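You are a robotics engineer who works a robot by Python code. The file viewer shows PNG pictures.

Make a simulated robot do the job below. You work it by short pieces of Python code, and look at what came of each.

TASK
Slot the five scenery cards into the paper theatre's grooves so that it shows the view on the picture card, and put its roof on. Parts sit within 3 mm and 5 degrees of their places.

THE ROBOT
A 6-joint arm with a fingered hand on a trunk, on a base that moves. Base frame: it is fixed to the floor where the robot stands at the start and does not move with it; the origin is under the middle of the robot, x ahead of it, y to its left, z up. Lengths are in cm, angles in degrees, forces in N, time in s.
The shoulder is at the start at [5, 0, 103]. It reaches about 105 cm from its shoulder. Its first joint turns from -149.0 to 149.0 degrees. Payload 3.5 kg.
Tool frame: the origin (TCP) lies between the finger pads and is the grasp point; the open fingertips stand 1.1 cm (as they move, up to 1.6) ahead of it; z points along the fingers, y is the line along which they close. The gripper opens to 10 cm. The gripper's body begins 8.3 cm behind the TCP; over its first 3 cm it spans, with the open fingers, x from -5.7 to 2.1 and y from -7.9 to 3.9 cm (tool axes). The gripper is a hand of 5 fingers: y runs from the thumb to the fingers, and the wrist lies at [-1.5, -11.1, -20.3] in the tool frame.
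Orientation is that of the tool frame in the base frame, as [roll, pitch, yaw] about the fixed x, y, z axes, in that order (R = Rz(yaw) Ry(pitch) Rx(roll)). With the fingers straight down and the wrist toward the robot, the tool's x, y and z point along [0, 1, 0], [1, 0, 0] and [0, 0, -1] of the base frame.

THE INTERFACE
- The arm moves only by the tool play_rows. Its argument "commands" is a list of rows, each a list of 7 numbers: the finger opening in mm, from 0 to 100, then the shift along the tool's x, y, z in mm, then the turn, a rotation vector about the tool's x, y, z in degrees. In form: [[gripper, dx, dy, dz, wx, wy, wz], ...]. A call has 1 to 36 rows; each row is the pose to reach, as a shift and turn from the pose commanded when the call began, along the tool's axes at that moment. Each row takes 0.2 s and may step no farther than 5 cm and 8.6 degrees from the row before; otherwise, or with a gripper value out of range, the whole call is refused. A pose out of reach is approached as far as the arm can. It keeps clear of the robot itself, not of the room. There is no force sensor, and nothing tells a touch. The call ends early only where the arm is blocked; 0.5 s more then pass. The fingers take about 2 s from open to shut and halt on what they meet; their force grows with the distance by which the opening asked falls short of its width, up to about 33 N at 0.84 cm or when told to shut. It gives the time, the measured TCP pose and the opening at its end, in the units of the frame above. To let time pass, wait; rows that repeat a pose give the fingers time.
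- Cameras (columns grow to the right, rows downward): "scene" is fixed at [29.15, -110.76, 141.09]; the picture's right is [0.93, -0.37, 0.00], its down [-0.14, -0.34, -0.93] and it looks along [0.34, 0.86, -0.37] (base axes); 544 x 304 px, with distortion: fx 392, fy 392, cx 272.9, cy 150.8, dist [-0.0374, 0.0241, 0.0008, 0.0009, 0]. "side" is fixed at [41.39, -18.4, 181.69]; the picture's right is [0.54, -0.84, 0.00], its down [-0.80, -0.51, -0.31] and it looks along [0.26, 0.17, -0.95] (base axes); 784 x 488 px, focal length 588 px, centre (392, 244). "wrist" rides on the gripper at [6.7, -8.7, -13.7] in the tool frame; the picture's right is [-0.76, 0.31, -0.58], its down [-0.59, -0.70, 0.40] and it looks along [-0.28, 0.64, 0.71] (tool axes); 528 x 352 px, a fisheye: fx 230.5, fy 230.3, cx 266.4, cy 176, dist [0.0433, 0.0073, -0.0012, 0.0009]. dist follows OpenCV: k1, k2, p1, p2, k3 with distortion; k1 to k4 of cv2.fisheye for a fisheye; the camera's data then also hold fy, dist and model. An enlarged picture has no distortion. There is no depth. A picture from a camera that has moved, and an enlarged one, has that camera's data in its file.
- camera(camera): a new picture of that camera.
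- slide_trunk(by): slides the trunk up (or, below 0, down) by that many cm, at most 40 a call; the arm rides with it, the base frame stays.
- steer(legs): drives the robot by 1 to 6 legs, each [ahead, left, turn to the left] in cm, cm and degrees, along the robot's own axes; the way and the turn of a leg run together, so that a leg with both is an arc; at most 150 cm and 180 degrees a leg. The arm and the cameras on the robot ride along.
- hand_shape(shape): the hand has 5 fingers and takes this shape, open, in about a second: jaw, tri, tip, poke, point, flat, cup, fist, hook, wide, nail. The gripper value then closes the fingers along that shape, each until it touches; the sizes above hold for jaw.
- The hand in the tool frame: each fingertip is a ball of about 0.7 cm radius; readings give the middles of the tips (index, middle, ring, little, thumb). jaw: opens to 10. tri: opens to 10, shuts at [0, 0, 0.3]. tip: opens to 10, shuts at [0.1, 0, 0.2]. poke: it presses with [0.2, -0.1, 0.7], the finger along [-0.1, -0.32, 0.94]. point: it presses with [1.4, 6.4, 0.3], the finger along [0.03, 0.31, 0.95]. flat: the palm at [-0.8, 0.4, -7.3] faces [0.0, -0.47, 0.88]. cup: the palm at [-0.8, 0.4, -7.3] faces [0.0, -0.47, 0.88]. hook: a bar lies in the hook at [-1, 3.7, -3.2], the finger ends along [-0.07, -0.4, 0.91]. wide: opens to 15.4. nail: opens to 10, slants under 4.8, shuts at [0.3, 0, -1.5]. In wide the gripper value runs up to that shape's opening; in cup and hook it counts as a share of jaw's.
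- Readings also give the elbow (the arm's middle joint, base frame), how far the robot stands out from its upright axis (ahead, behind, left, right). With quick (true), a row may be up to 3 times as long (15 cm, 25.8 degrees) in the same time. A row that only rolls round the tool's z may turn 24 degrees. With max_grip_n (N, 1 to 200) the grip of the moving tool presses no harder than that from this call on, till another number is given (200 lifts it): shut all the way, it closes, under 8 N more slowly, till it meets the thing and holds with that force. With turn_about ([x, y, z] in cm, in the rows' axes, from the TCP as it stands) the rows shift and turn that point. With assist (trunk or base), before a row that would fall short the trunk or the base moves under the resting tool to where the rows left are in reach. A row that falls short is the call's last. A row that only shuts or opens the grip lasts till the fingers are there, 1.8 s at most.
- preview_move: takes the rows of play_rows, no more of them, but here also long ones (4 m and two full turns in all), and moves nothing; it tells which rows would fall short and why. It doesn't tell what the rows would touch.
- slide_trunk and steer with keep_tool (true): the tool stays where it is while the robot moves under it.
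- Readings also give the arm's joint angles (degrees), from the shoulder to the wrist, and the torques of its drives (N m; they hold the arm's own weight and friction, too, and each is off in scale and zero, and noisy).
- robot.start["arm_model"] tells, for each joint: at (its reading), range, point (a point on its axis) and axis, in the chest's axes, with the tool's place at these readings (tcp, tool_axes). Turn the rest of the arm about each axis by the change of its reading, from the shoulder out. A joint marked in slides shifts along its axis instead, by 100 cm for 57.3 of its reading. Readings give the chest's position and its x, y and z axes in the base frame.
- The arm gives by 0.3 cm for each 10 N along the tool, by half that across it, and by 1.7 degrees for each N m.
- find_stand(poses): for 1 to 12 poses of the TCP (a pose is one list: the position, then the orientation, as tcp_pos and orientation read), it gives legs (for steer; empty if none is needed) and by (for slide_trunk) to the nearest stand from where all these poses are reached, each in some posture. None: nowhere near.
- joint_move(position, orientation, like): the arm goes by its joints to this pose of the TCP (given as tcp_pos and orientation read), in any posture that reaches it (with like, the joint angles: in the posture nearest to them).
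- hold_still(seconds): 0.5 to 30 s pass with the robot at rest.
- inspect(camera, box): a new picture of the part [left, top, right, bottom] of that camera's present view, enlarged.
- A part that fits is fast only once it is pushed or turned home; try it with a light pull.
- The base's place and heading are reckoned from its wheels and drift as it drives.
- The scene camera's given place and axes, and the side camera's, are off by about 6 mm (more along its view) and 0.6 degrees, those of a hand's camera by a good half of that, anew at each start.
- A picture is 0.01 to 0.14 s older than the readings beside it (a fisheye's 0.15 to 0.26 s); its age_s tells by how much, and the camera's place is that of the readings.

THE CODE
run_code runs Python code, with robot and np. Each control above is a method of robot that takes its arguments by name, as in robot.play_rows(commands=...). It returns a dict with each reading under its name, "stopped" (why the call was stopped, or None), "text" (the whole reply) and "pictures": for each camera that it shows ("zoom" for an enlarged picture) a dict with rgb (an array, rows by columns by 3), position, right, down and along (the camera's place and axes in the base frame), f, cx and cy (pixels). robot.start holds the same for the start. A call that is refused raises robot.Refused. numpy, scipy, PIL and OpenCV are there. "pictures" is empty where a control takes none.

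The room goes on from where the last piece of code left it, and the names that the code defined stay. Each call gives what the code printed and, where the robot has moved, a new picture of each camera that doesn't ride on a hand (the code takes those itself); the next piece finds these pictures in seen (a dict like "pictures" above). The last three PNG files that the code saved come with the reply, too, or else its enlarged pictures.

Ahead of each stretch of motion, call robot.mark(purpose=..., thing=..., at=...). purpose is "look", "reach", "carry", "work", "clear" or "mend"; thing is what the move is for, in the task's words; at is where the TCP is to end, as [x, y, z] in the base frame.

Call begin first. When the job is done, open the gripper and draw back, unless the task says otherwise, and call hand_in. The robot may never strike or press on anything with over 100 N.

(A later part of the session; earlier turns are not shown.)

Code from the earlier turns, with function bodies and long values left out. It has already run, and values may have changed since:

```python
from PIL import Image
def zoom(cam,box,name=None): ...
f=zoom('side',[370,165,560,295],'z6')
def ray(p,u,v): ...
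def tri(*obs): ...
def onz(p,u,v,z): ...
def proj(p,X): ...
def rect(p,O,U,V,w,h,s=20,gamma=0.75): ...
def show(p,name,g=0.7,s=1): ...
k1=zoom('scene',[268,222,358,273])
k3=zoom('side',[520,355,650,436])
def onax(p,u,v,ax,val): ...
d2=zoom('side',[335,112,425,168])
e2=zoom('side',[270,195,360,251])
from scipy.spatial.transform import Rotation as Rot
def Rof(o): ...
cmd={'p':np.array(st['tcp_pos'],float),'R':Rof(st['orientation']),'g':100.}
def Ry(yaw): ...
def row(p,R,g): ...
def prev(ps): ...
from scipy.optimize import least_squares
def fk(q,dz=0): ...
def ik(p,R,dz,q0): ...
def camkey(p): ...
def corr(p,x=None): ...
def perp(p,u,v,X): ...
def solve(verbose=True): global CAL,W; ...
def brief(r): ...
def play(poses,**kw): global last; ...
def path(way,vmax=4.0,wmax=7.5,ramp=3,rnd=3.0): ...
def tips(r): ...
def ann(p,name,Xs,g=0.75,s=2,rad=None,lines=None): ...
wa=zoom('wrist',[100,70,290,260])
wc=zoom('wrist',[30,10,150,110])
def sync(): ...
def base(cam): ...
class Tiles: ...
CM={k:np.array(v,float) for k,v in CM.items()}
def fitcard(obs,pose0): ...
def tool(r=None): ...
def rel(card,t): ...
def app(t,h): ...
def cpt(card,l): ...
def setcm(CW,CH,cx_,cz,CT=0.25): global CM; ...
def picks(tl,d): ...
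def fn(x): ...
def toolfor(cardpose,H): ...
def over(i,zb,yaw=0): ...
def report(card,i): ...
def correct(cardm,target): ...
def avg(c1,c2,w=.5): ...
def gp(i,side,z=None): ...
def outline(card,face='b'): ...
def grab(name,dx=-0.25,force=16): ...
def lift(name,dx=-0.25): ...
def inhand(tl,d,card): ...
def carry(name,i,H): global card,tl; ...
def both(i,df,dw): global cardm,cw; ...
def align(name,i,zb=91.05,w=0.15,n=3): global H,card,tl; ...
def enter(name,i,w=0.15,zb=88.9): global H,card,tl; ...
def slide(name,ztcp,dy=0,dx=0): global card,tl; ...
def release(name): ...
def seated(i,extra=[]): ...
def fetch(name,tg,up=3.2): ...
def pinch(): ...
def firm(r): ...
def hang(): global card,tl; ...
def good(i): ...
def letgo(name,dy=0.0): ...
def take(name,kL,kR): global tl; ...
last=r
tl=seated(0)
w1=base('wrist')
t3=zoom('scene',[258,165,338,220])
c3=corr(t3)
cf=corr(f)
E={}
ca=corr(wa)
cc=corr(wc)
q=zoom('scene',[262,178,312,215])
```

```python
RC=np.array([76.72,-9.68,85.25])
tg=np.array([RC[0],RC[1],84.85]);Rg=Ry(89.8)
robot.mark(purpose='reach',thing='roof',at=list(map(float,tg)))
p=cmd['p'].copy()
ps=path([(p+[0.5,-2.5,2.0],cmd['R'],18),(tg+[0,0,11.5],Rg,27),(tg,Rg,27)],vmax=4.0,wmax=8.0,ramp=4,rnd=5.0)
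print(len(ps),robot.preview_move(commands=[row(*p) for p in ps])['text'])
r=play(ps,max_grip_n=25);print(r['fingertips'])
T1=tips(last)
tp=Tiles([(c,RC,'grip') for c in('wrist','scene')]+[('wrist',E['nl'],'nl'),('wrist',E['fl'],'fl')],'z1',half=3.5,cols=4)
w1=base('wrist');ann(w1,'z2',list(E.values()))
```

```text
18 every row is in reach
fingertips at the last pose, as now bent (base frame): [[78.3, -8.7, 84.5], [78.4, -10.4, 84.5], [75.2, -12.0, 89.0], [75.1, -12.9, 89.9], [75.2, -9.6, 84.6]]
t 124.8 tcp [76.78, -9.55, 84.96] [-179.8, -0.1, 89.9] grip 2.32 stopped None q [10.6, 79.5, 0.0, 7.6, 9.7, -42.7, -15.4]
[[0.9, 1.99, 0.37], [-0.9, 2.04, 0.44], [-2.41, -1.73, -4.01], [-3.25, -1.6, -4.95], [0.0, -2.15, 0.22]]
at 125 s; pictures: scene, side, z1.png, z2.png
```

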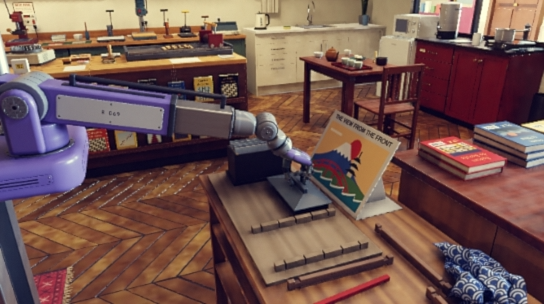

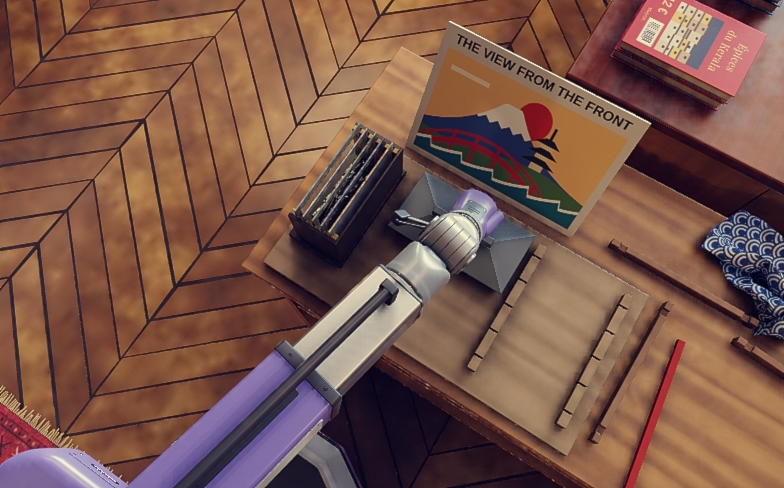

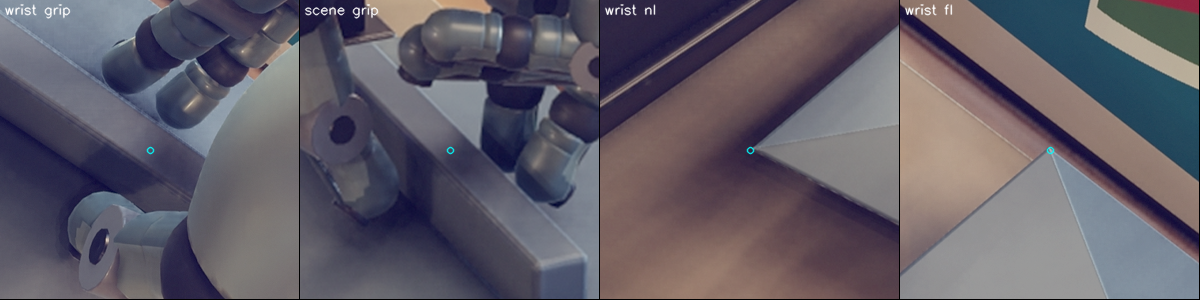

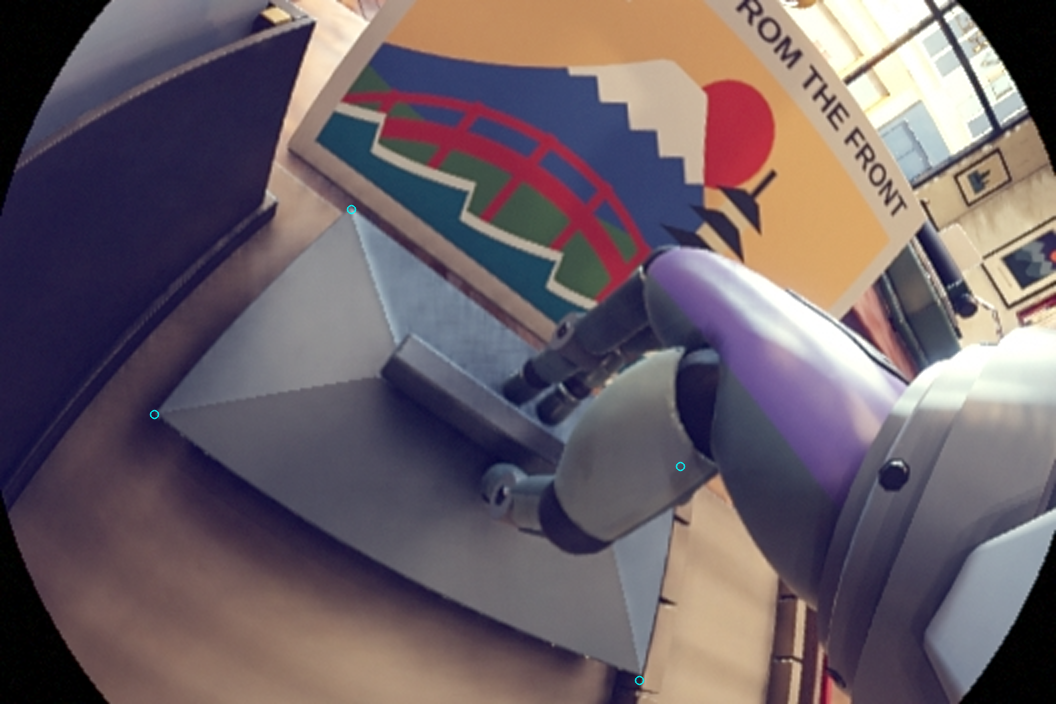

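```python
p0=cmd['p']+[0,-0.05,-0.15];R=cmd['R']
r=play([(p0,R,20)]+[(p0,R,0)]*3,max_grip_n=25);print(r['fingertips'])
tp=Tiles([(c,RC,'grip') for c in('wrist','scene')]+[('wrist',E['nl'],'nl'),('wrist',E['fl'],'fl')],'z1',half=3.5,cols=4)
```

```text
t 126.2 tcp [76.83, -9.56, 84.81] [-179.8, -0.1, 90.0] grip 1.39 stopped None q [10.7, 79.3, 0.0, 7.7, 9.8, -42.6, -15.7]
[[0.69, 1.07, 0.26], [-0.85, 0.96, 0.35], [-2.34, -1.71, -4.24], [-3.2, -1.75, -5.19], [-0.04, -1.3, 0.18]]
at 126 s; pictures: scene, side, z1.png
```

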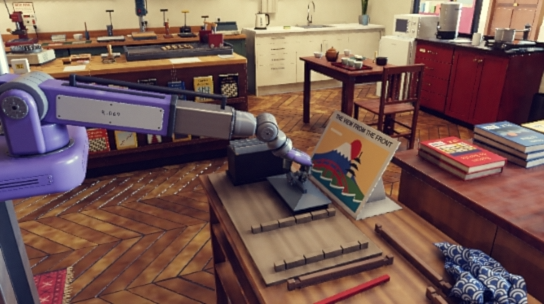

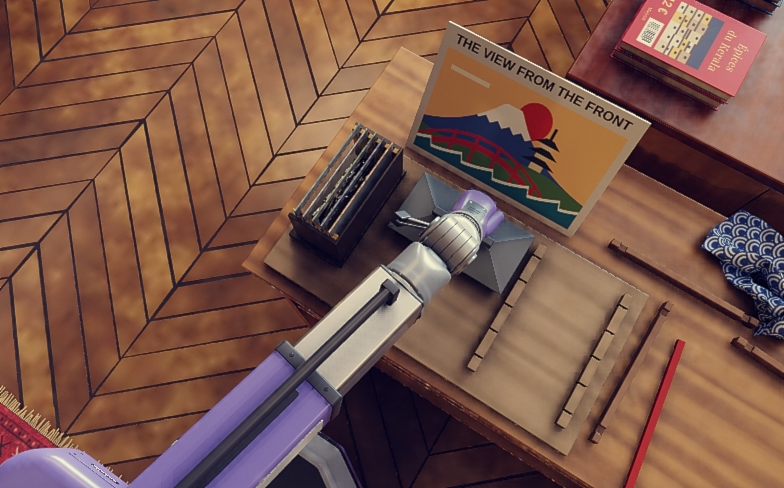

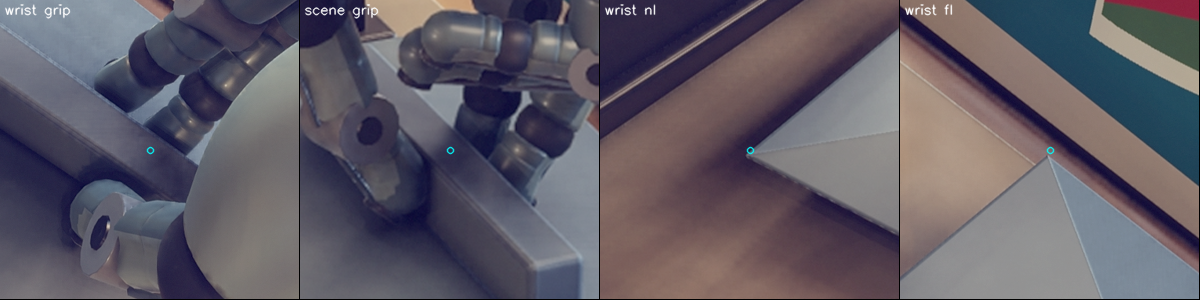

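```python
p0=cmd['p'].copy();R=cmd['R']
robot.mark(purpose='carry',thing='roof',at=list(map(float,p0+[0,0,15.5])))
r=play(path([(p0+[0,0,2.0],R,0)],vmax=1.2,ramp=2));print(r['fingertips'])
tp=Tiles([(c,RC+[0,0,2],'grip') for c in('wrist','scene')]+[('wrist',E[k]+[0,0,2],k) for k in('nl','fl','nr')]+[('scene',E[k]+[0,0,2],k) for k in('nl','nr','fr')],'z1',half=3.5,cols=4)
```

```text
t 127.5 tcp [76.93, -9.57, 86.71] [-179.8, 0.0, 90.0] grip 0.81 stopped None q [10.7, 81.2, 0.0, 7.5, 9.5, -44.4, -15.2]
[[0.69, 1.07, 0.26], [-0.6, 0.99, 0.3], [-2.35, -2.06, -5.3], [-3.19, -1.67, -6.2], [0.06, -1.12, 0.16]]
at 127 s; pictures: scene, side, z1.png
```

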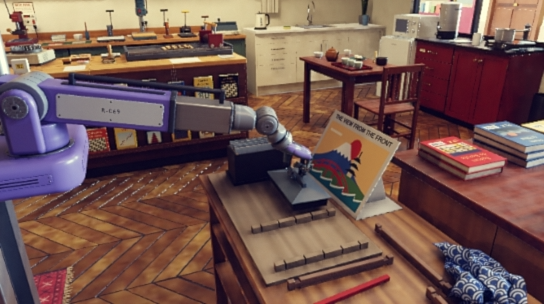

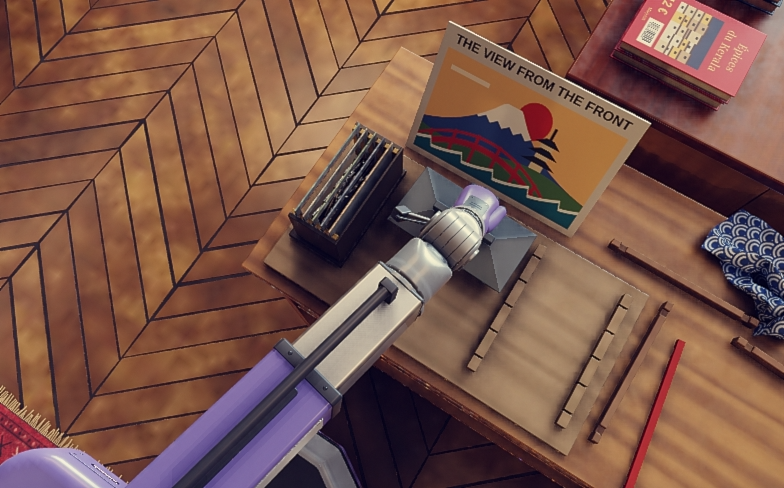

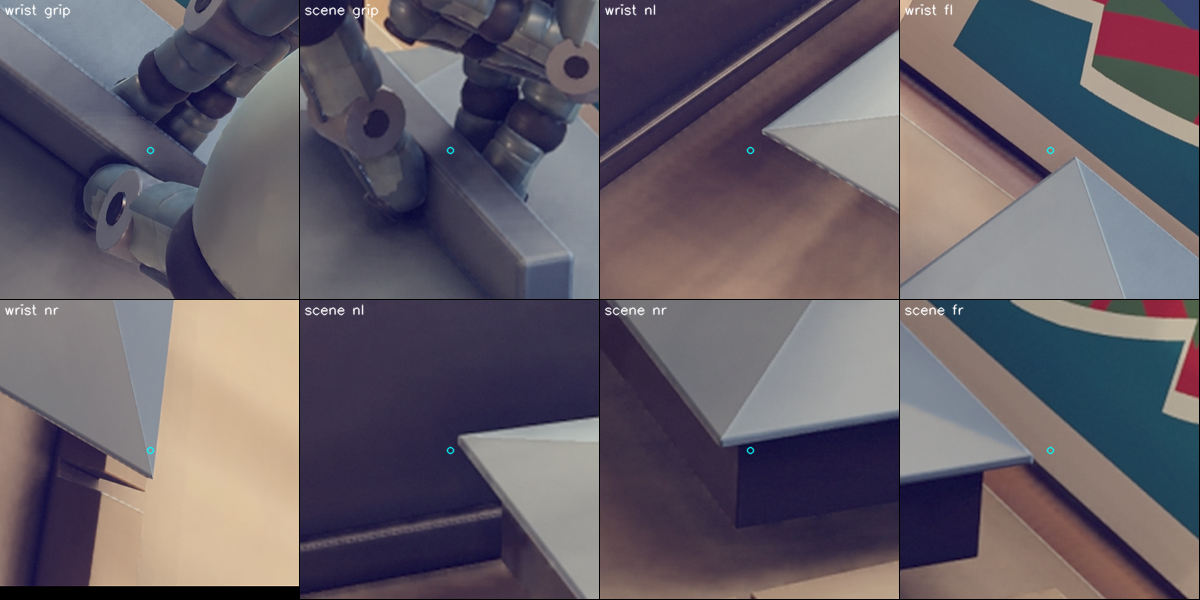

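```python
RM={'nl':[11.63,-6.3,3.03],'fl':[11.63,6.3,3.03],'nr':[-11.63,-6.3,3.03],'fr':[-11.63,6.3,3.03]}
for k in list(RM): RM['s'+k]=[np.sign(RM[k][0])*10.83,np.sign(RM[k][1])*5.5,6.0]
RM['r_nl']=[5.92,-.6,0];RM['r_fl']=[5.92,.6,0];RM['r_nr']=[-5.92,-.6,0];RM['r_fr']=[-5.92,.6,0]
for k,v in RM.items(): CM[k]=np.array(v,float)
roof=fitcard(picks(tp,[('nl',762,131),('fl',1076,157),('nr',152,477),('nl',458,438),('nr',722,444),('fr',1034,460),('snr',738,527),('sfr',977,556)]),(RC+[0,0,2],Ry(90)))
HR=rel(roof,(cmd['p'],cmd['R']))
TC=np.array([70.97,10.65])
def rover(zb): return np.array([TC[0],TC[1],zb+6.0]),Ry(-0.1)
pa,Ra=toolfor(rover(95.0),HR);pb,Rb=toolfor(rover(93.2),HR)
p0=cmd['p'].copy()
ps=path([(np.array([p0[0],p0[1],101.2]),cmd['R'],0),(pa,Ra,0),(pb,Rb,0)],vmax=3.2,wmax=6.5,ramp=4,rnd=2.5)
# clearance of the skirt over the theatre along the path
for p,R,g in ps:
    rf=app((p,R),HR);cs=np.array([cpt(rf,k) for k in('snl','sfl','snr','sfr')]);print(cs[:,2].min().round(1),(cs[:,1].max()+.8).round(1),(cs[:,0].max()+.8).round(1),end=' | ')
print(robot.preview_move(commands=[row(*p) for p in ps])['text'])
```

```text
res [0.08 0.05 0.11 0.11 0.08 0.05 0.07 0.08]
in hand [-0.08 -0.07 -0.68] [ 1.07 -0.16  2.5 ]
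81.9 2.1 83.3 | 83.2 2.1 83.3 | 85.1 2.1 83.3 | 87.6 2.1 83.3 | 90.8 2.1 83.3 | 94.0 2.1 83.4 | 95.7 3.8 84.0 | 95.6 5.6 84.6 | 95.6 7.4 85.2 | 95.5 9.0 85.6 | 95.4 10.4 85.9 | 95.4 11.7 86.1 | 95.3 12.8 86.2 | 95.3 13.8 86.0 | 95.2 14.6 85.8 | 95.2 15.3 85.4 | 95.1 15.9 84.8 | 95.1 16.4 84.1 | 95.0 16.7 83.4 | 94.8 16.9 82.8 | 93.8 17.0 82.6 | 93.2 17.0 82.6 | every row is in reach
fingertips at the last pose, as now bent (base frame): [[71.9, 9.5, 98.3], [70.5, 9.6, 98.3], [68.7, 12.6, 103.9], [67.8, 12.3, 104.8], [71.2, 11.8, 98.4]]
at 127 s; pictures: scene, side
```

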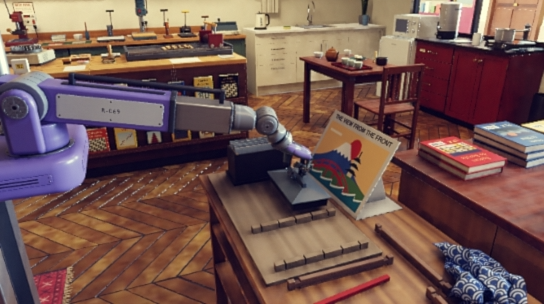

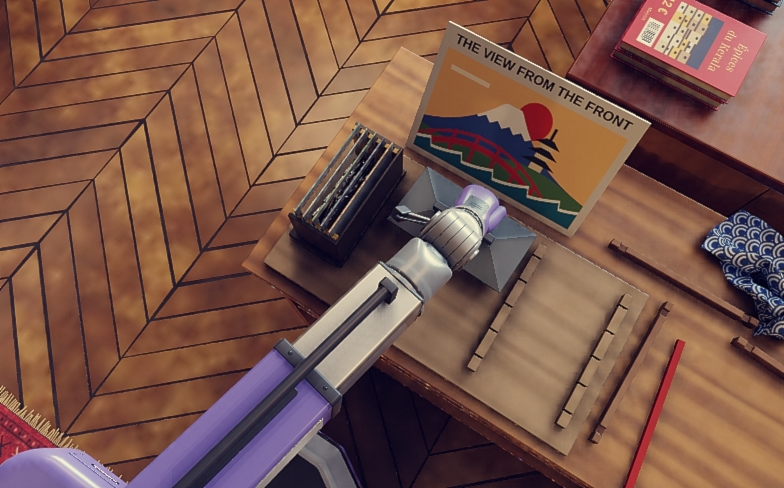

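```python
robot.mark(purpose='carry',thing='roof',at=list(map(float,pb)))
r=play(ps);print(r['fingertips'])
def rooftiles():
    global roof,tl
    roof=app((cmd['p'],cmd['R']),HR)
    tl=Tiles([('side',cpt(roof,k),k) for k in('nl','fl','nr','fr')]+[('scene',cpt(roof,k),k) for k in('fl','fr','sfl','sfr')]+[('scene',cpt(roof,k),k) for k in('nr','snr')]+[('wrist',cpt(roof,k),k) for k in('nl','nr')],'z1',half=2.5)
rooftiles()
```

```text
t 132.3 tcp [71.23, 10.71, 98.59] [178.8, -0.2, 2.5] grip 1.0 stopped None q [-19.4, 92.0, 0.0, 10.5, -37.4, -101.2, 102.8]
[[0.76, 1.02, 0.35], [-1.2, 1.06, 0.41], [-2.28, -1.87, -5.49], [-3.12, -1.72, -6.32], [-0.25, -1.27, 0.25]]
at 132 s; pictures: scene, side, z1.png
```

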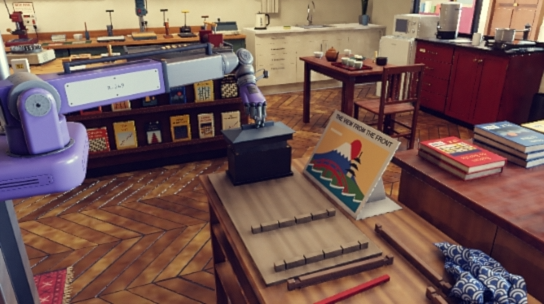

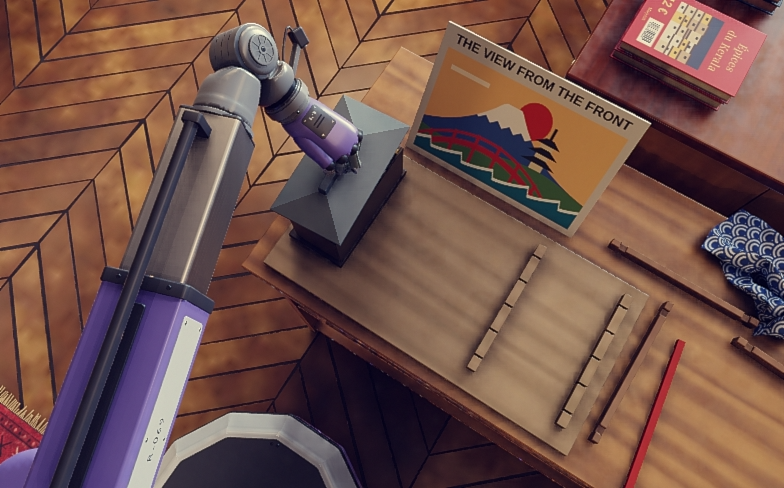

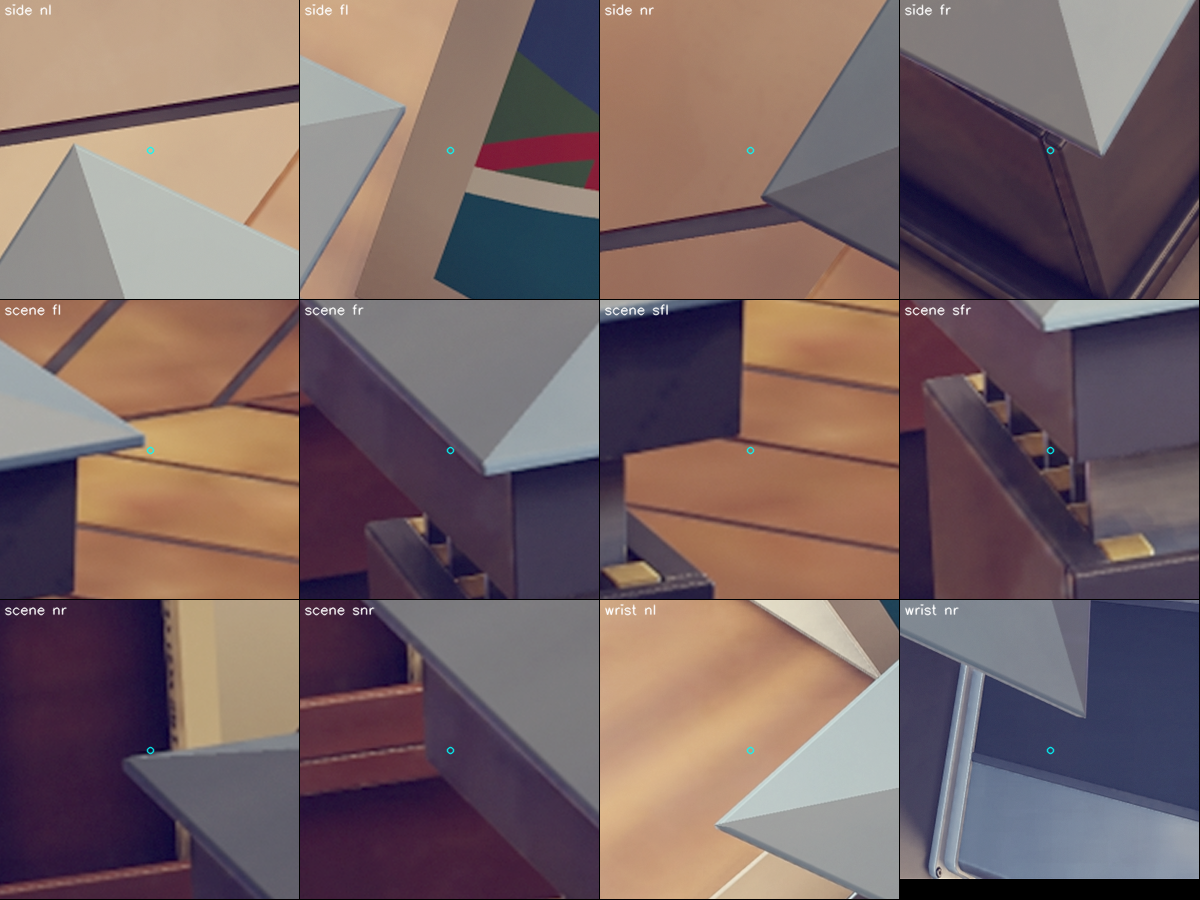

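```python
def rrep(rf):
    b=rf[0]+rf[1]@[0,0,6.0];print('skirt centre',b,'err',b[:2]-TC,'rot',Rot.from_matrix(rf[1]@Ry(-0.1).T).as_rotvec(degrees=True))
dF=[('nl',75,145),('fl',405,107),('nr',763,197),('fr',1102,153),('fl',143,437),('fr',484,469),('sfl',740,434),('sfr',1075,462),('nr',124,759),('snr',427,764)]
rf=fitcard(picks(tl,dF),roof);rrep(rf);rel(rf,(cmd['p'],cmd['R']))
c_=corr(tl.t[10][0]);print(proj(c_,cpt(rf,'nl')),'seen',(717-600,825-600));c_=corr(tl.t[11][0]);print(proj(c_,cpt(rf,'nr')),'seen',(1086-900,715-600))
```

```text
res [0.03 0.03 0.02 0.06 0.05 0.04 0.04 0.08 0.06 0.07]
skirt centre [70.83 10.88 93.18] err [-0.14  0.23] rot [1.05 0.16 4.45]
in hand [-0.19 -0.2  -0.66] [ 2.13 -0.25 -1.95]
[[124.01 222.12]] seen (117, 225)
[[184.19 110.63]] seen (186, 115)
at 132 s; pictures: none, as the robot has not moved
```

```python
HR=rel(rf,(cmd['p'],cmd['R']))
p1,R1=toolfor(rover(92.7),HR);p2,_=toolfor(rover(91.2),HR);p0,R0=cmd['p'].copy(),cmd['R']
robot.mark(purpose='carry',thing='roof',at=list(map(float,p2)))
ps=[avg((p0,R0),(p1,R1),t)+(0,) for t in(.3,.7,1)]+[(p1+(p2-p1)*t,R1,0) for t in(.35,.75,1)]
r=play(ps);print(r['fingertips'])
rooftiles()
```

```text
in hand [-0.19 -0.2  -0.66] [ 2.13 -0.25 -1.95]
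t 134.0 tcp [71.28, 10.52, 96.66] [178.0, -0.3, -2.1] grip 1.04 stopped None q [-19.4, 90.2, 0.0, 11.0, -37.2, -102.6, 107.6]
[[0.76, 1.02, 0.35], [-1.2, 1.06, 0.41], [-2.28, -1.87, -5.49], [-3.12, -1.72, -6.32], [-0.25, -1.27, 0.25]]
at 134 s; pictures: scene, side, z1.png
```

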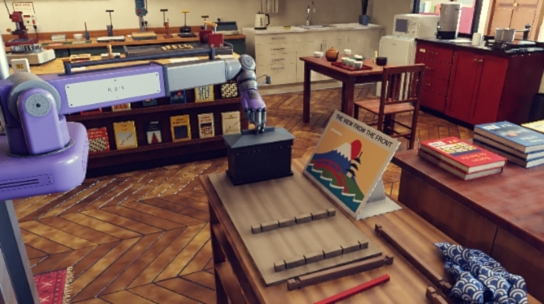

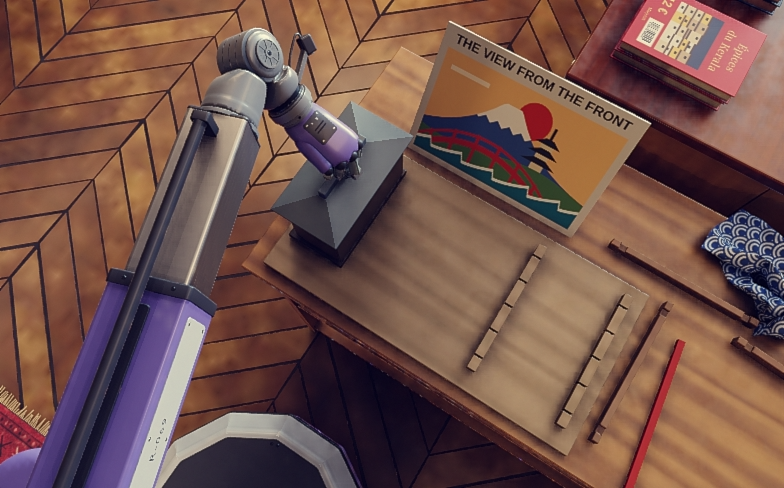

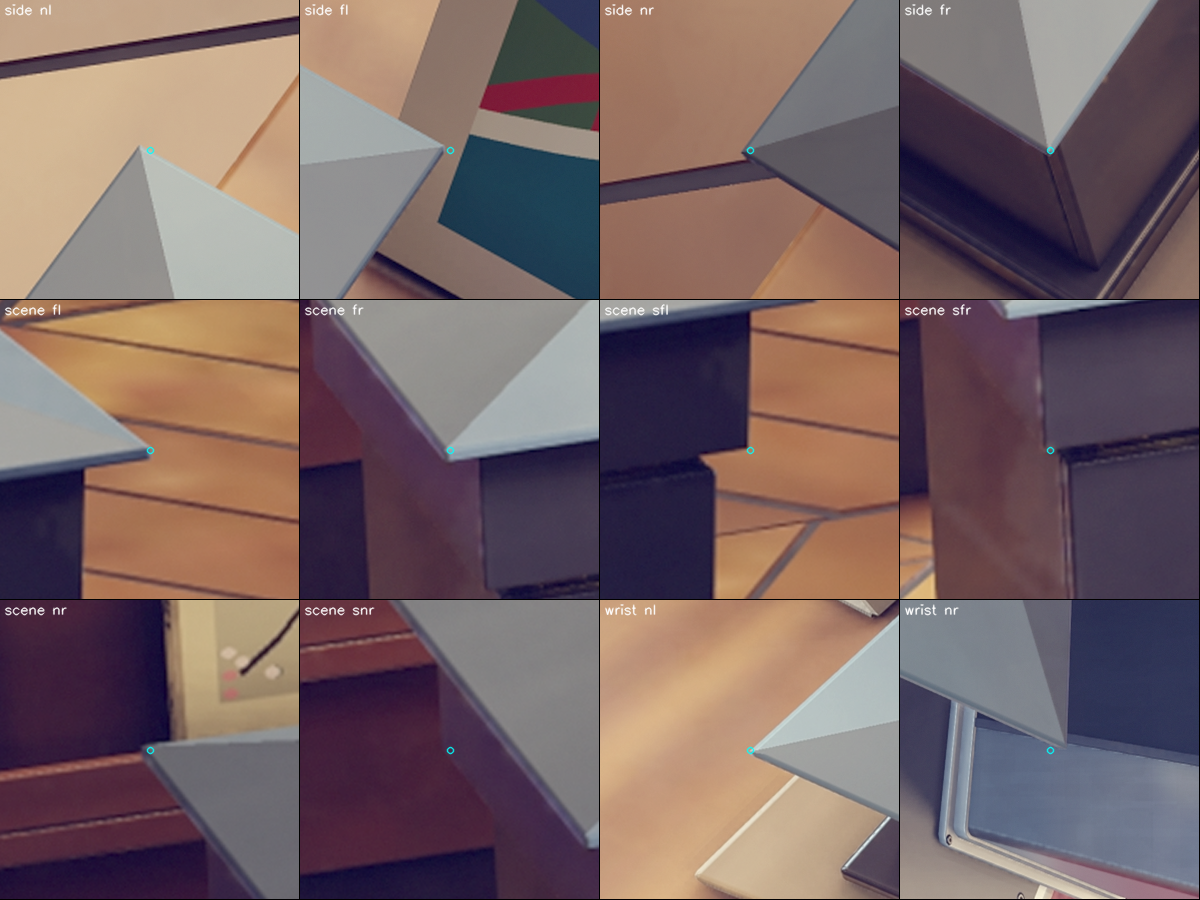

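```python
rf=fitcard(picks(tl,[('nl',140,147),('fl',444,146),('nr',742,151),('fr',1051,149),('fl',150,452),('fr',448,455),('sfl',747,447),('sfr',1043,447),('nr',142,747)]),roof);rrep(rf)
HR=rel(rf,(cmd['p'],cmd['R']))
p1,R1=toolfor(rover(91.0),HR);p2,_=toolfor(rover(90.2),HR)
robot.mark(purpose='carry',thing='roof',at=list(map(float,p2)))
r=play([(p1,R1,0)]+[(p1+(p2-p1)*t,R1,0) for t in(.25,.65,1)]);print(r['fingertips'],cmd['p'],r['joint torques'])
rooftiles()
```

```text
res [0.   0.05 0.05 0.06 0.08 0.06 0.04 0.1  0.06]
skirt centre [70.93 10.76 91.22] err [-0.04  0.11] rot [ 0.56 -0.    0.26]
in hand [-0.24 -0.25 -0.68] [ 2.68 -0.26 -2.21]
t 135.3 tcp [71.3, 10.43, 96.08] [177.3, -0.3, -2.1] grip 0.73 stopped None q [-19.4, 89.5, 0.0, 11.2, -37.7, -102.4, 107.8]
[[0.96, 0.94, 0.31], [-1.04, 1.06, 0.42], [-2.28, -1.87, -5.49], [-3.12, -1.72, -6.32], [-0.31, -1.26, 0.19]] [71.2  10.36 95.53] [0.85, 9.64, -1.76, -1.67, 0.63, -0.1, -0.13]
at 135 s; pictures: scene, side, z1.png
```

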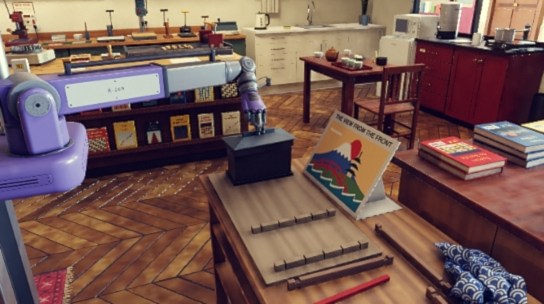

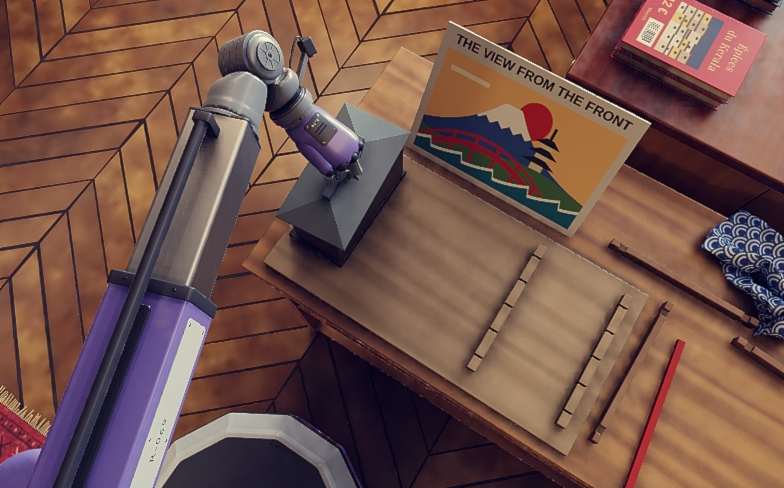

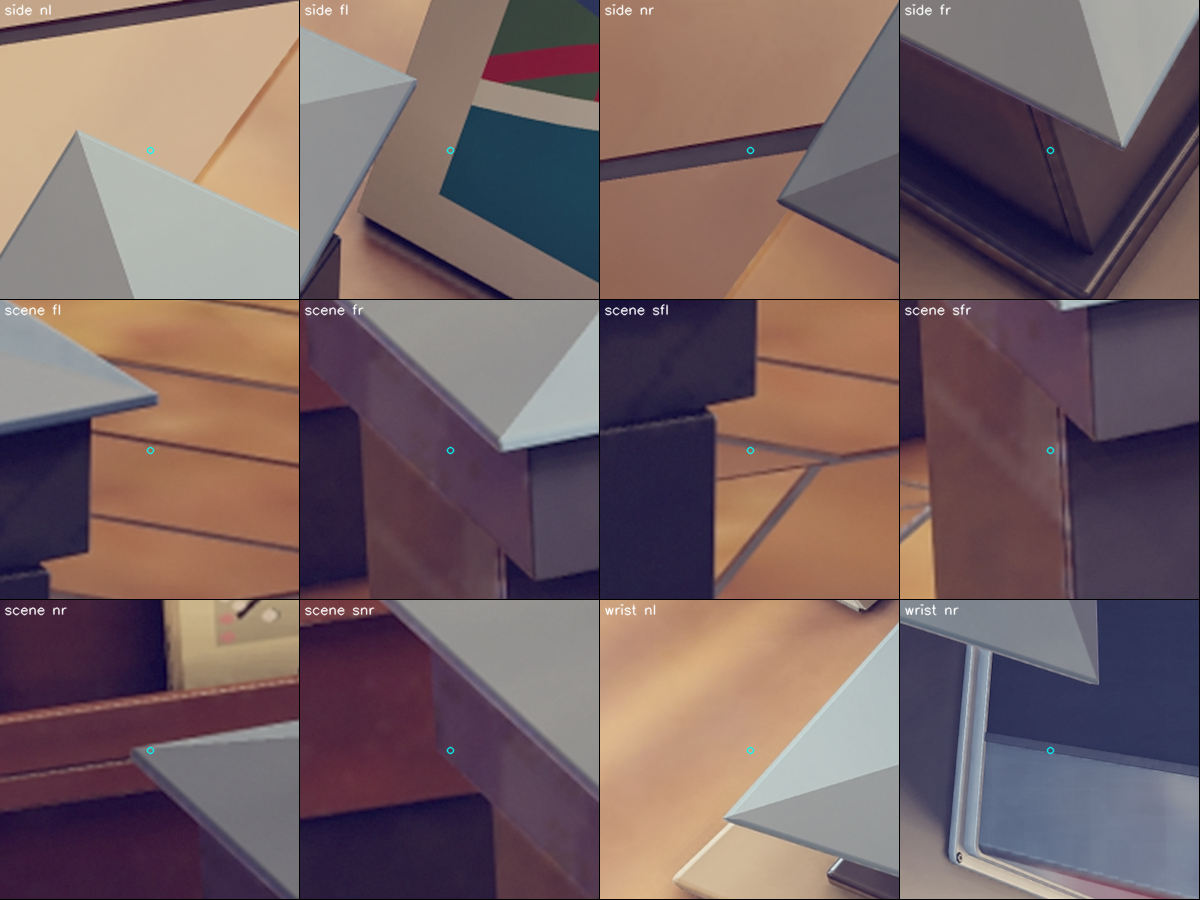

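```python
rf=fitcard(picks(tl,[('nl',77,131),('fl',416,80),('nr',778,199),('fr',1124,146),('fl',157,398),('fr',500,445),('sfl',754,395),('sfr',1095,440),('nr',132,752)]),roof);rrep(rf)
rel(rf,tool());rel(rf,(cmd['p'],cmd['R']))
c_=corr(tl.t[10][0]);print(proj(c_,cpt(rf,'nl')),'seen',(724-600,818-600));c_=corr(tl.t[11][0]);print(proj(c_,cpt(rf,'nr')),'seen',(1099-900,683-600))
print([cpt(rf,k) for k in('snl','sfl','snr','sfr')])
```

```text
res [0.02 0.04 0.03 0.05 0.08 0.05 0.03 0.06 0.06]
skirt centre [70.98 10.61 90.7 ] err [ 0.01 -0.04] rot [ 0.14 -0.28  5.15]
in hand [-0.35 -0.12 -0.62] [ 2.86  0.15 -7.15]
in hand [-0.25 -0.17 -1.17] [ 2.84  0.14 -7.35]
[[130.02 212.97]] seen (124, 218)
[[195.14  81.43]] seen (199, 83)
[array([81.28, 17.04, 90.76]), array([82.25,  6.09, 90.74]), array([59.71, 15.14, 90.65]), array([60.67,  4.18, 90.63])]
at 135 s; pictures: none, as the robot has not moved
```

```python
HR=(np.array([-0.25,-0.19,-0.66]),Rot.from_rotvec([2.8,0.0,-7.3],degrees=True).as_matrix())
p0,R0=cmd['p'].copy(),cmd['R'];pm=p0+[0,0,0.85]
p1,R1=toolfor(rover(91.0),HR)
robot.mark(purpose='mend',thing='roof',at=list(map(float,p1)))
r=play([(p0+[0,0,.5],R0,0),(pm,R0,0)]+[avg((pm,R0),(p1,R1),t)+(0,) for t in(.3,.7,1)],max_grip_n=14);print(r['fingertips'],cmd['p'],r['joint torques'])
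rooftiles()
```

```text
t 136.9 tcp [71.21, 10.34, 96.49] [177.3, 0.0, -7.5] grip 0.92 stopped None q [-19.2, 89.9, 0.0, 11.7, -36.7, -106.0, 111.6]
[[0.84, 0.87, 0.24], [-0.72, 1.14, 0.41], [-2.28, -1.87, -5.49], [-3.12, -1.72, -6.32], [-0.01, -1.29, 0.17]] [71.19 10.4  96.35] [1.83, 18.29, -1.44, -0.31, -0.99, -0.21, -0.14]
at 137 s; pictures: scene, side, z1.png
```

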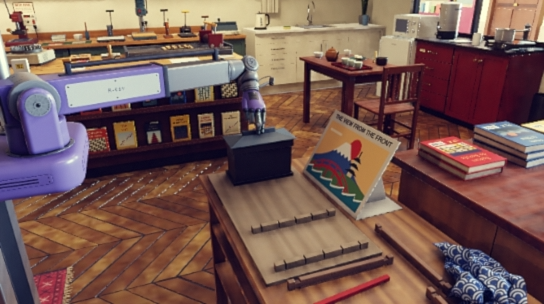

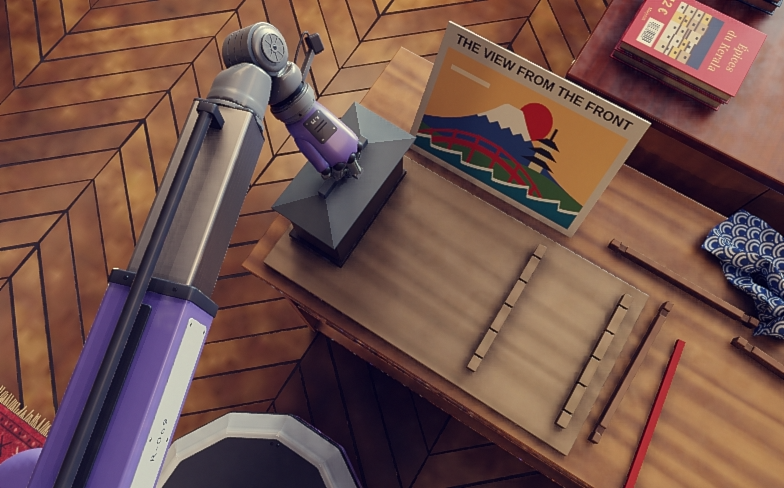

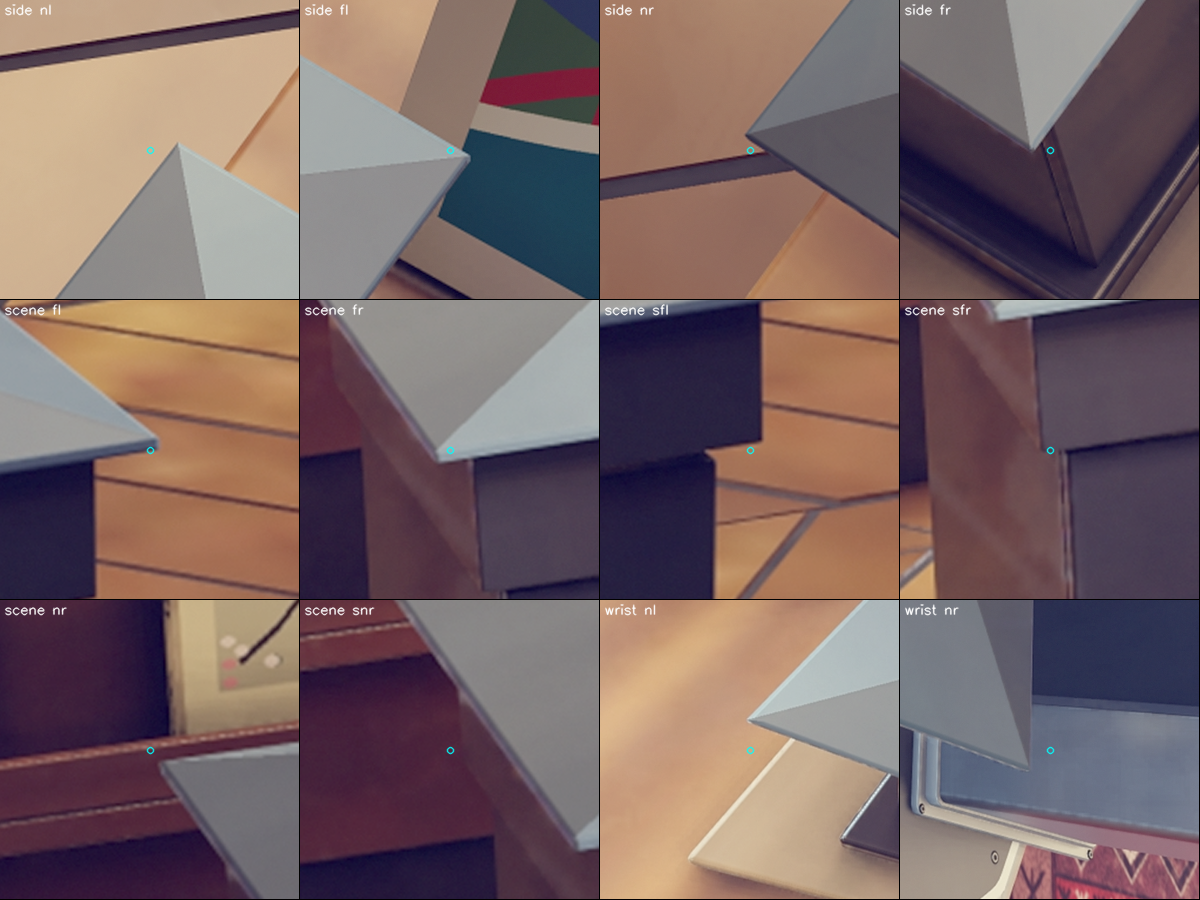

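```python
rf=fitcard(picks(tl,[('nl',178,144),('fl',470,156),('nr',746,134),('fr',1032,148),('fl',158,441),('fr',438,457),('sfl',761,440),('sfr',1043,451),('nr',160,761)]),roof);rrep(rf)
rel(rf,(cmd['p'],cmd['R']))
c_=corr(tl.t[10][0]);print(proj(c_,cpt(rf,'nl')),'seen',(748-600,719-600));c_=corr(tl.t[11][0]);print(proj(c_,cpt(rf,'nr')),'seen',(1029-900,769-600))
print([cpt(rf,k) for k in('snl','sfl','snr','sfr')])
```

```text
res [0.02 0.05 0.05 0.02 0.07 0.05 0.04 0.06 0.06]
skirt centre [71.12 10.57 91.01] err [ 0.15 -0.08] rot [-0.68 -1.28 -1.81]
in hand [-0.23 -0.18 -0.66] [ 2.21  1.28 -5.46]
[[150.27 117.56]] seen (148, 119)
[[122.62 168.25]] seen (129, 169)
[array([82.12, 15.71, 91.19]), array([81.76,  4.71, 91.31]), array([60.48, 16.43, 90.7 ]), array([60.11,  5.43, 90.82])]
at 137 s; pictures: none, as the robot has not moved
```

```python
HR=rel(rf,(cmd['p'],cmd['R']))
p1,R1=toolfor(rover(91.0),HR);p2,_=toolfor(rover(90.3),HR)
robot.mark(purpose='mend',thing='roof',at=list(map(float,p2)))
r=play([(p1,R1,0)]+[(p1+(p2-p1)*t,R1,0) for t in(.1,.55,1)]);print(r['fingertips'],cmd['p'],r['joint torques'])
rooftiles()
```

```text
in hand [-0.23 -0.18 -0.66] [ 2.21  1.28 -5.46]
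t 138.0 tcp [71.17, 10.55, 96.21] [177.9, 0.9, -5.6] grip 1.26 stopped None q [-19.0, 89.7, 0.0, 11.7, -36.3, -105.1, 109.8]
[[0.71, 0.99, 0.27], [-0.72, 1.14, 0.41], [-2.28, -1.87, -5.49], [-3.12, -1.72, -6.32], [0.04, -1.3, 0.2]] [71.17 10.42 95.64] [1.75, 12.41, -1.48, -1.37, 0.07, -0.09, -0.13]
at 138 s; pictures: scene, side, z1.png
```

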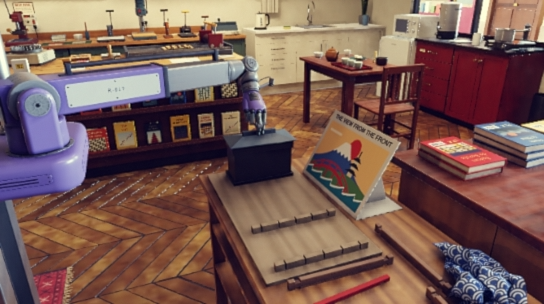

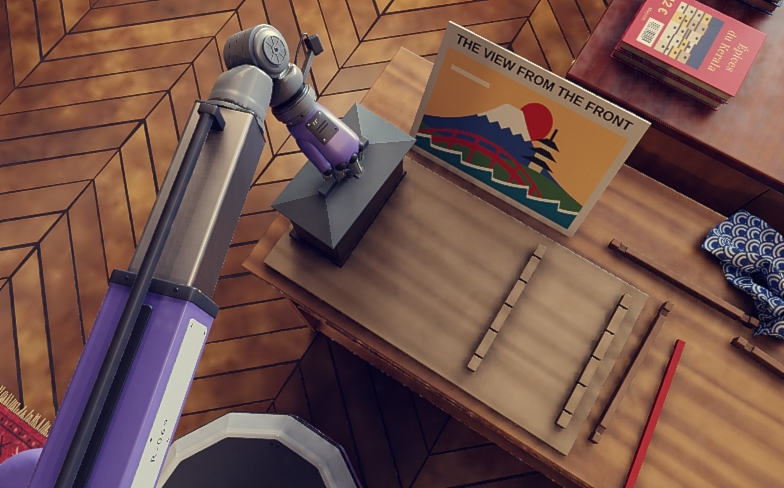

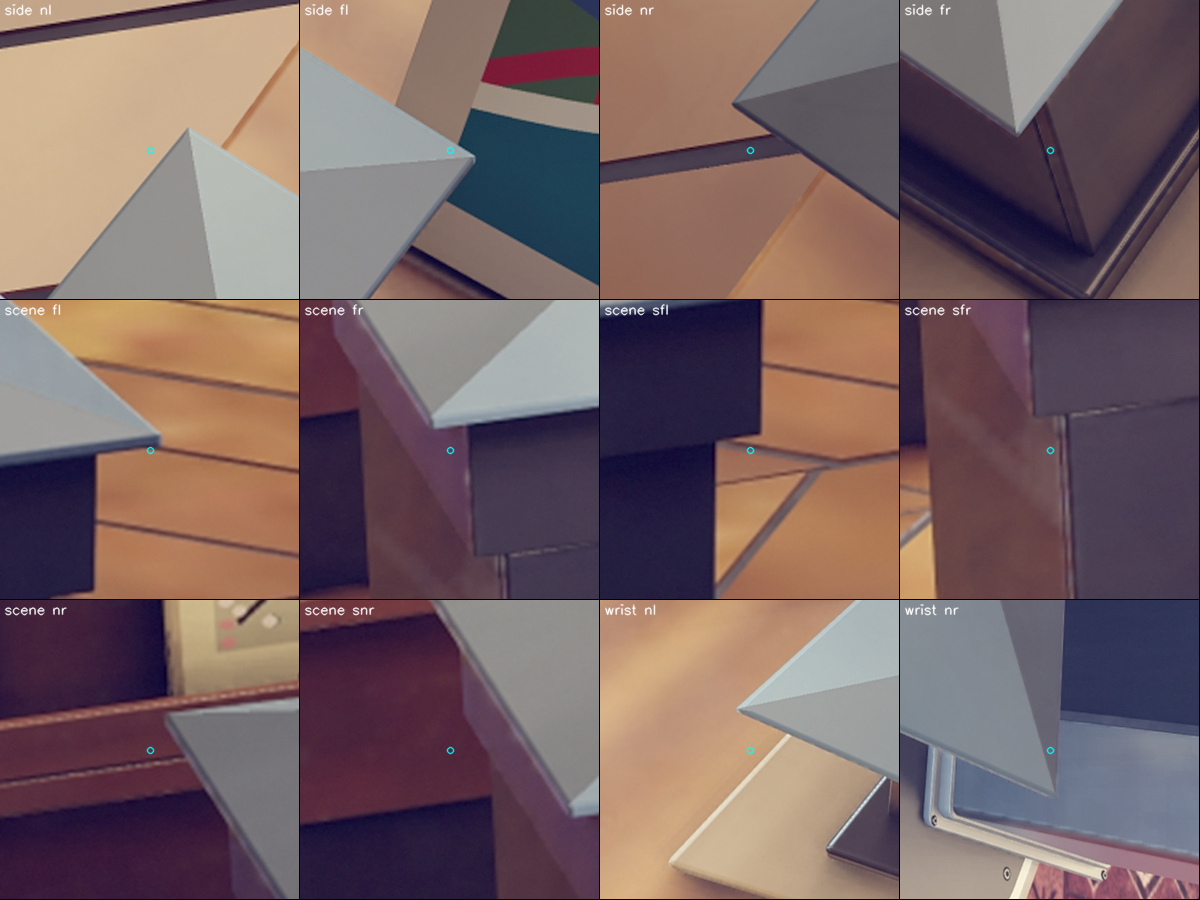

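```python
rf=fitcard(picks(tl,[('nl',189,128),('fl',475,156),('nr',733,103),('fr',1017,132),('fl',160,436),('fr',433,422),('sfl',760,433),('sfr',1034,416),('nr',166,714)]),roof);rrep(rf)
rel(rf,(cmd['p'],cmd['R']))
c_=corr(tl.t[10][0]);print(proj(c_,cpt(rf,'nl')),'seen',(737-600,709-600));c_=corr(tl.t[11][0]);print(proj(c_,cpt(rf,'nr')),'seen',(1055-900,793-600))
print([cpt(rf,k) for k in('snl','sfl','snr','sfr')])
q=zoom('scene',[215,110,305,161]);show(q,'z1',g=0.5,s=2)
q=zoom('wrist',[215,170,315,270]);show(q,'z2',g=0.8,s=1.5)
```

```text
res [0.01 0.04 0.04 0.01 0.06 0.04 0.03 0.07 0.04]
skirt centre [71.16 10.67 90.74] err [0.19 0.02] rot [ 0.24 -0.32 -2.66]
in hand [-0.09 -0.18 -1.1 ] [ 2.49  1.54 -2.79]
[[143.58 100.93]] seen (137, 109)
[[149.31 187.62]] seen (155, 193)
[array([82.24, 15.64, 90.82]), array([81.71,  4.66, 90.78]), array([60.6 , 16.69, 90.7 ]), array([60.07,  5.7 , 90.65])]
at 138 s; pictures: z1.png, z2.png
```

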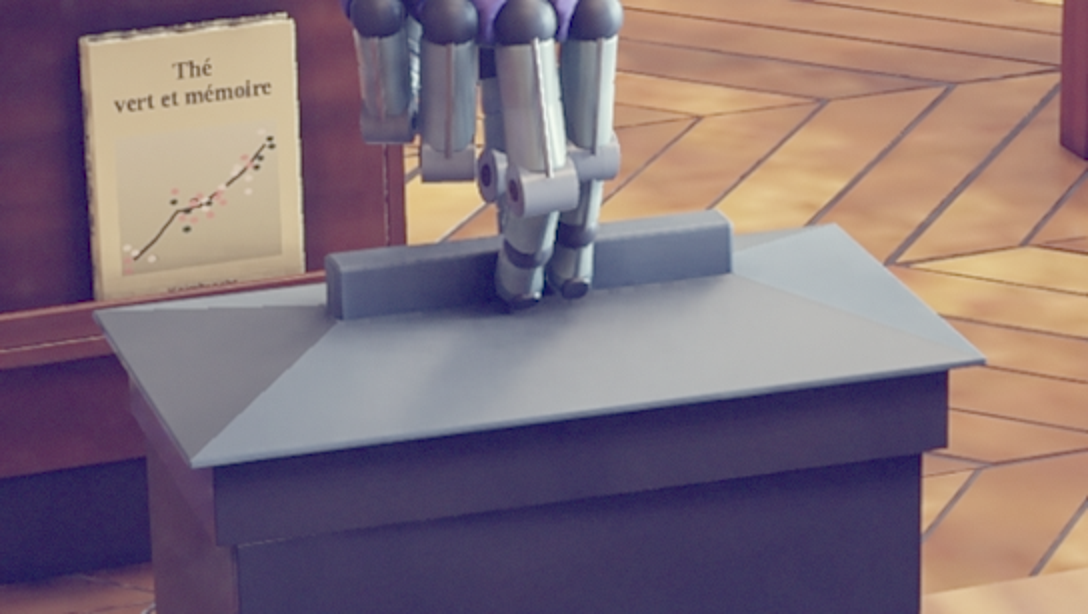

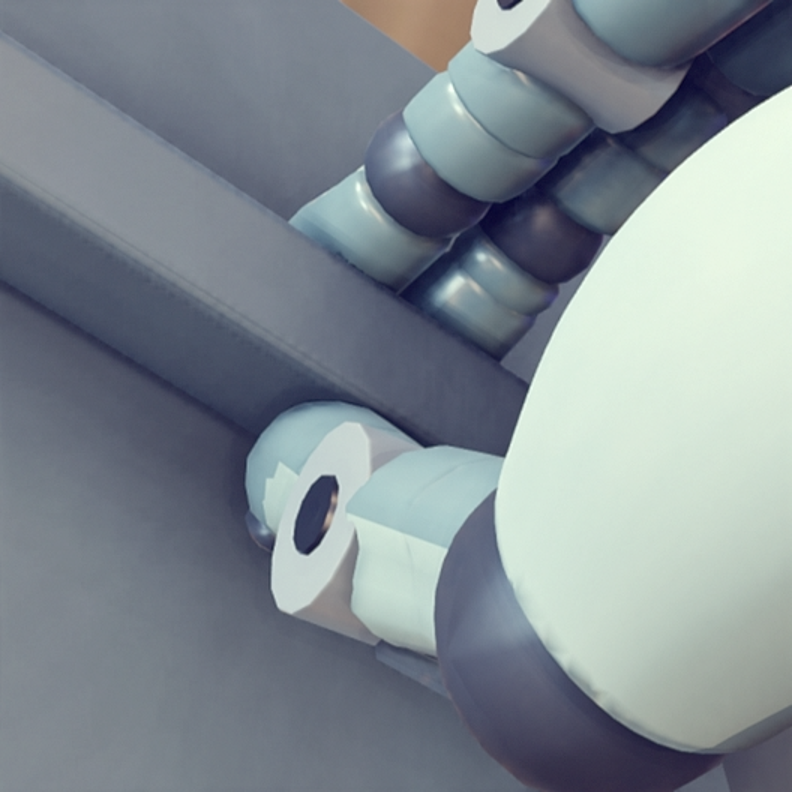

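```python
HR=(np.array([-0.12,-0.18,-0.66]),Rot.from_rotvec([2.4,1.4,-2.4],degrees=True).as_matrix())
p0,R0=cmd['p'].copy(),cmd['R'];pm=p0+[0,0,0.85]
p1,R1=toolfor(rover(91.15),HR)
robot.mark(purpose='mend',thing='roof',at=list(map(float,p1)))
r=play([(p0+[0,0,.5],R0,0),(pm,R0,0)]+[avg((pm,R0),(p1,R1),t)+(0,) for t in(.5,1)]);print(r['fingertips'],cmd['p'],r['joint torques'])
roof=app((cmd['p'],cmd['R']),HR)
ta=Tiles([('side',cpt(roof,k),k) for k in('nl','fl','nr','fr')],'z2',half=2.5)
r=robot.hold_still(seconds=1.2);last=r;print(r['fingertips'])
rooftiles()
```

```text
t 139.3 tcp [71.13, 10.56, 96.57] [177.8, 1.1, -2.6] grip 1.26 stopped None q [-19.2, 90.1, 0.0, 11.3, -37.0, -103.9, 107.0]
[[0.68, 1.07, 0.29], [-0.72, 1.14, 0.41], [-2.28, -1.87, -5.49], [-3.12, -1.72, -6.32], [0.13, -1.35, 0.17]] [71.07 10.44 96.5 ] [0.4, 18.15, -1.0, 0.13, -0.91, -0.2, 0.04]
[[0.68, 1.07, 0.29], [-0.72, 1.14, 0.41], [-2.28, -1.87, -5.49], [-3.12, -1.72, -6.32], [0.13, -1.35, 0.17]]
at 141 s; pictures: scene, side, z2.png, z1.png
```

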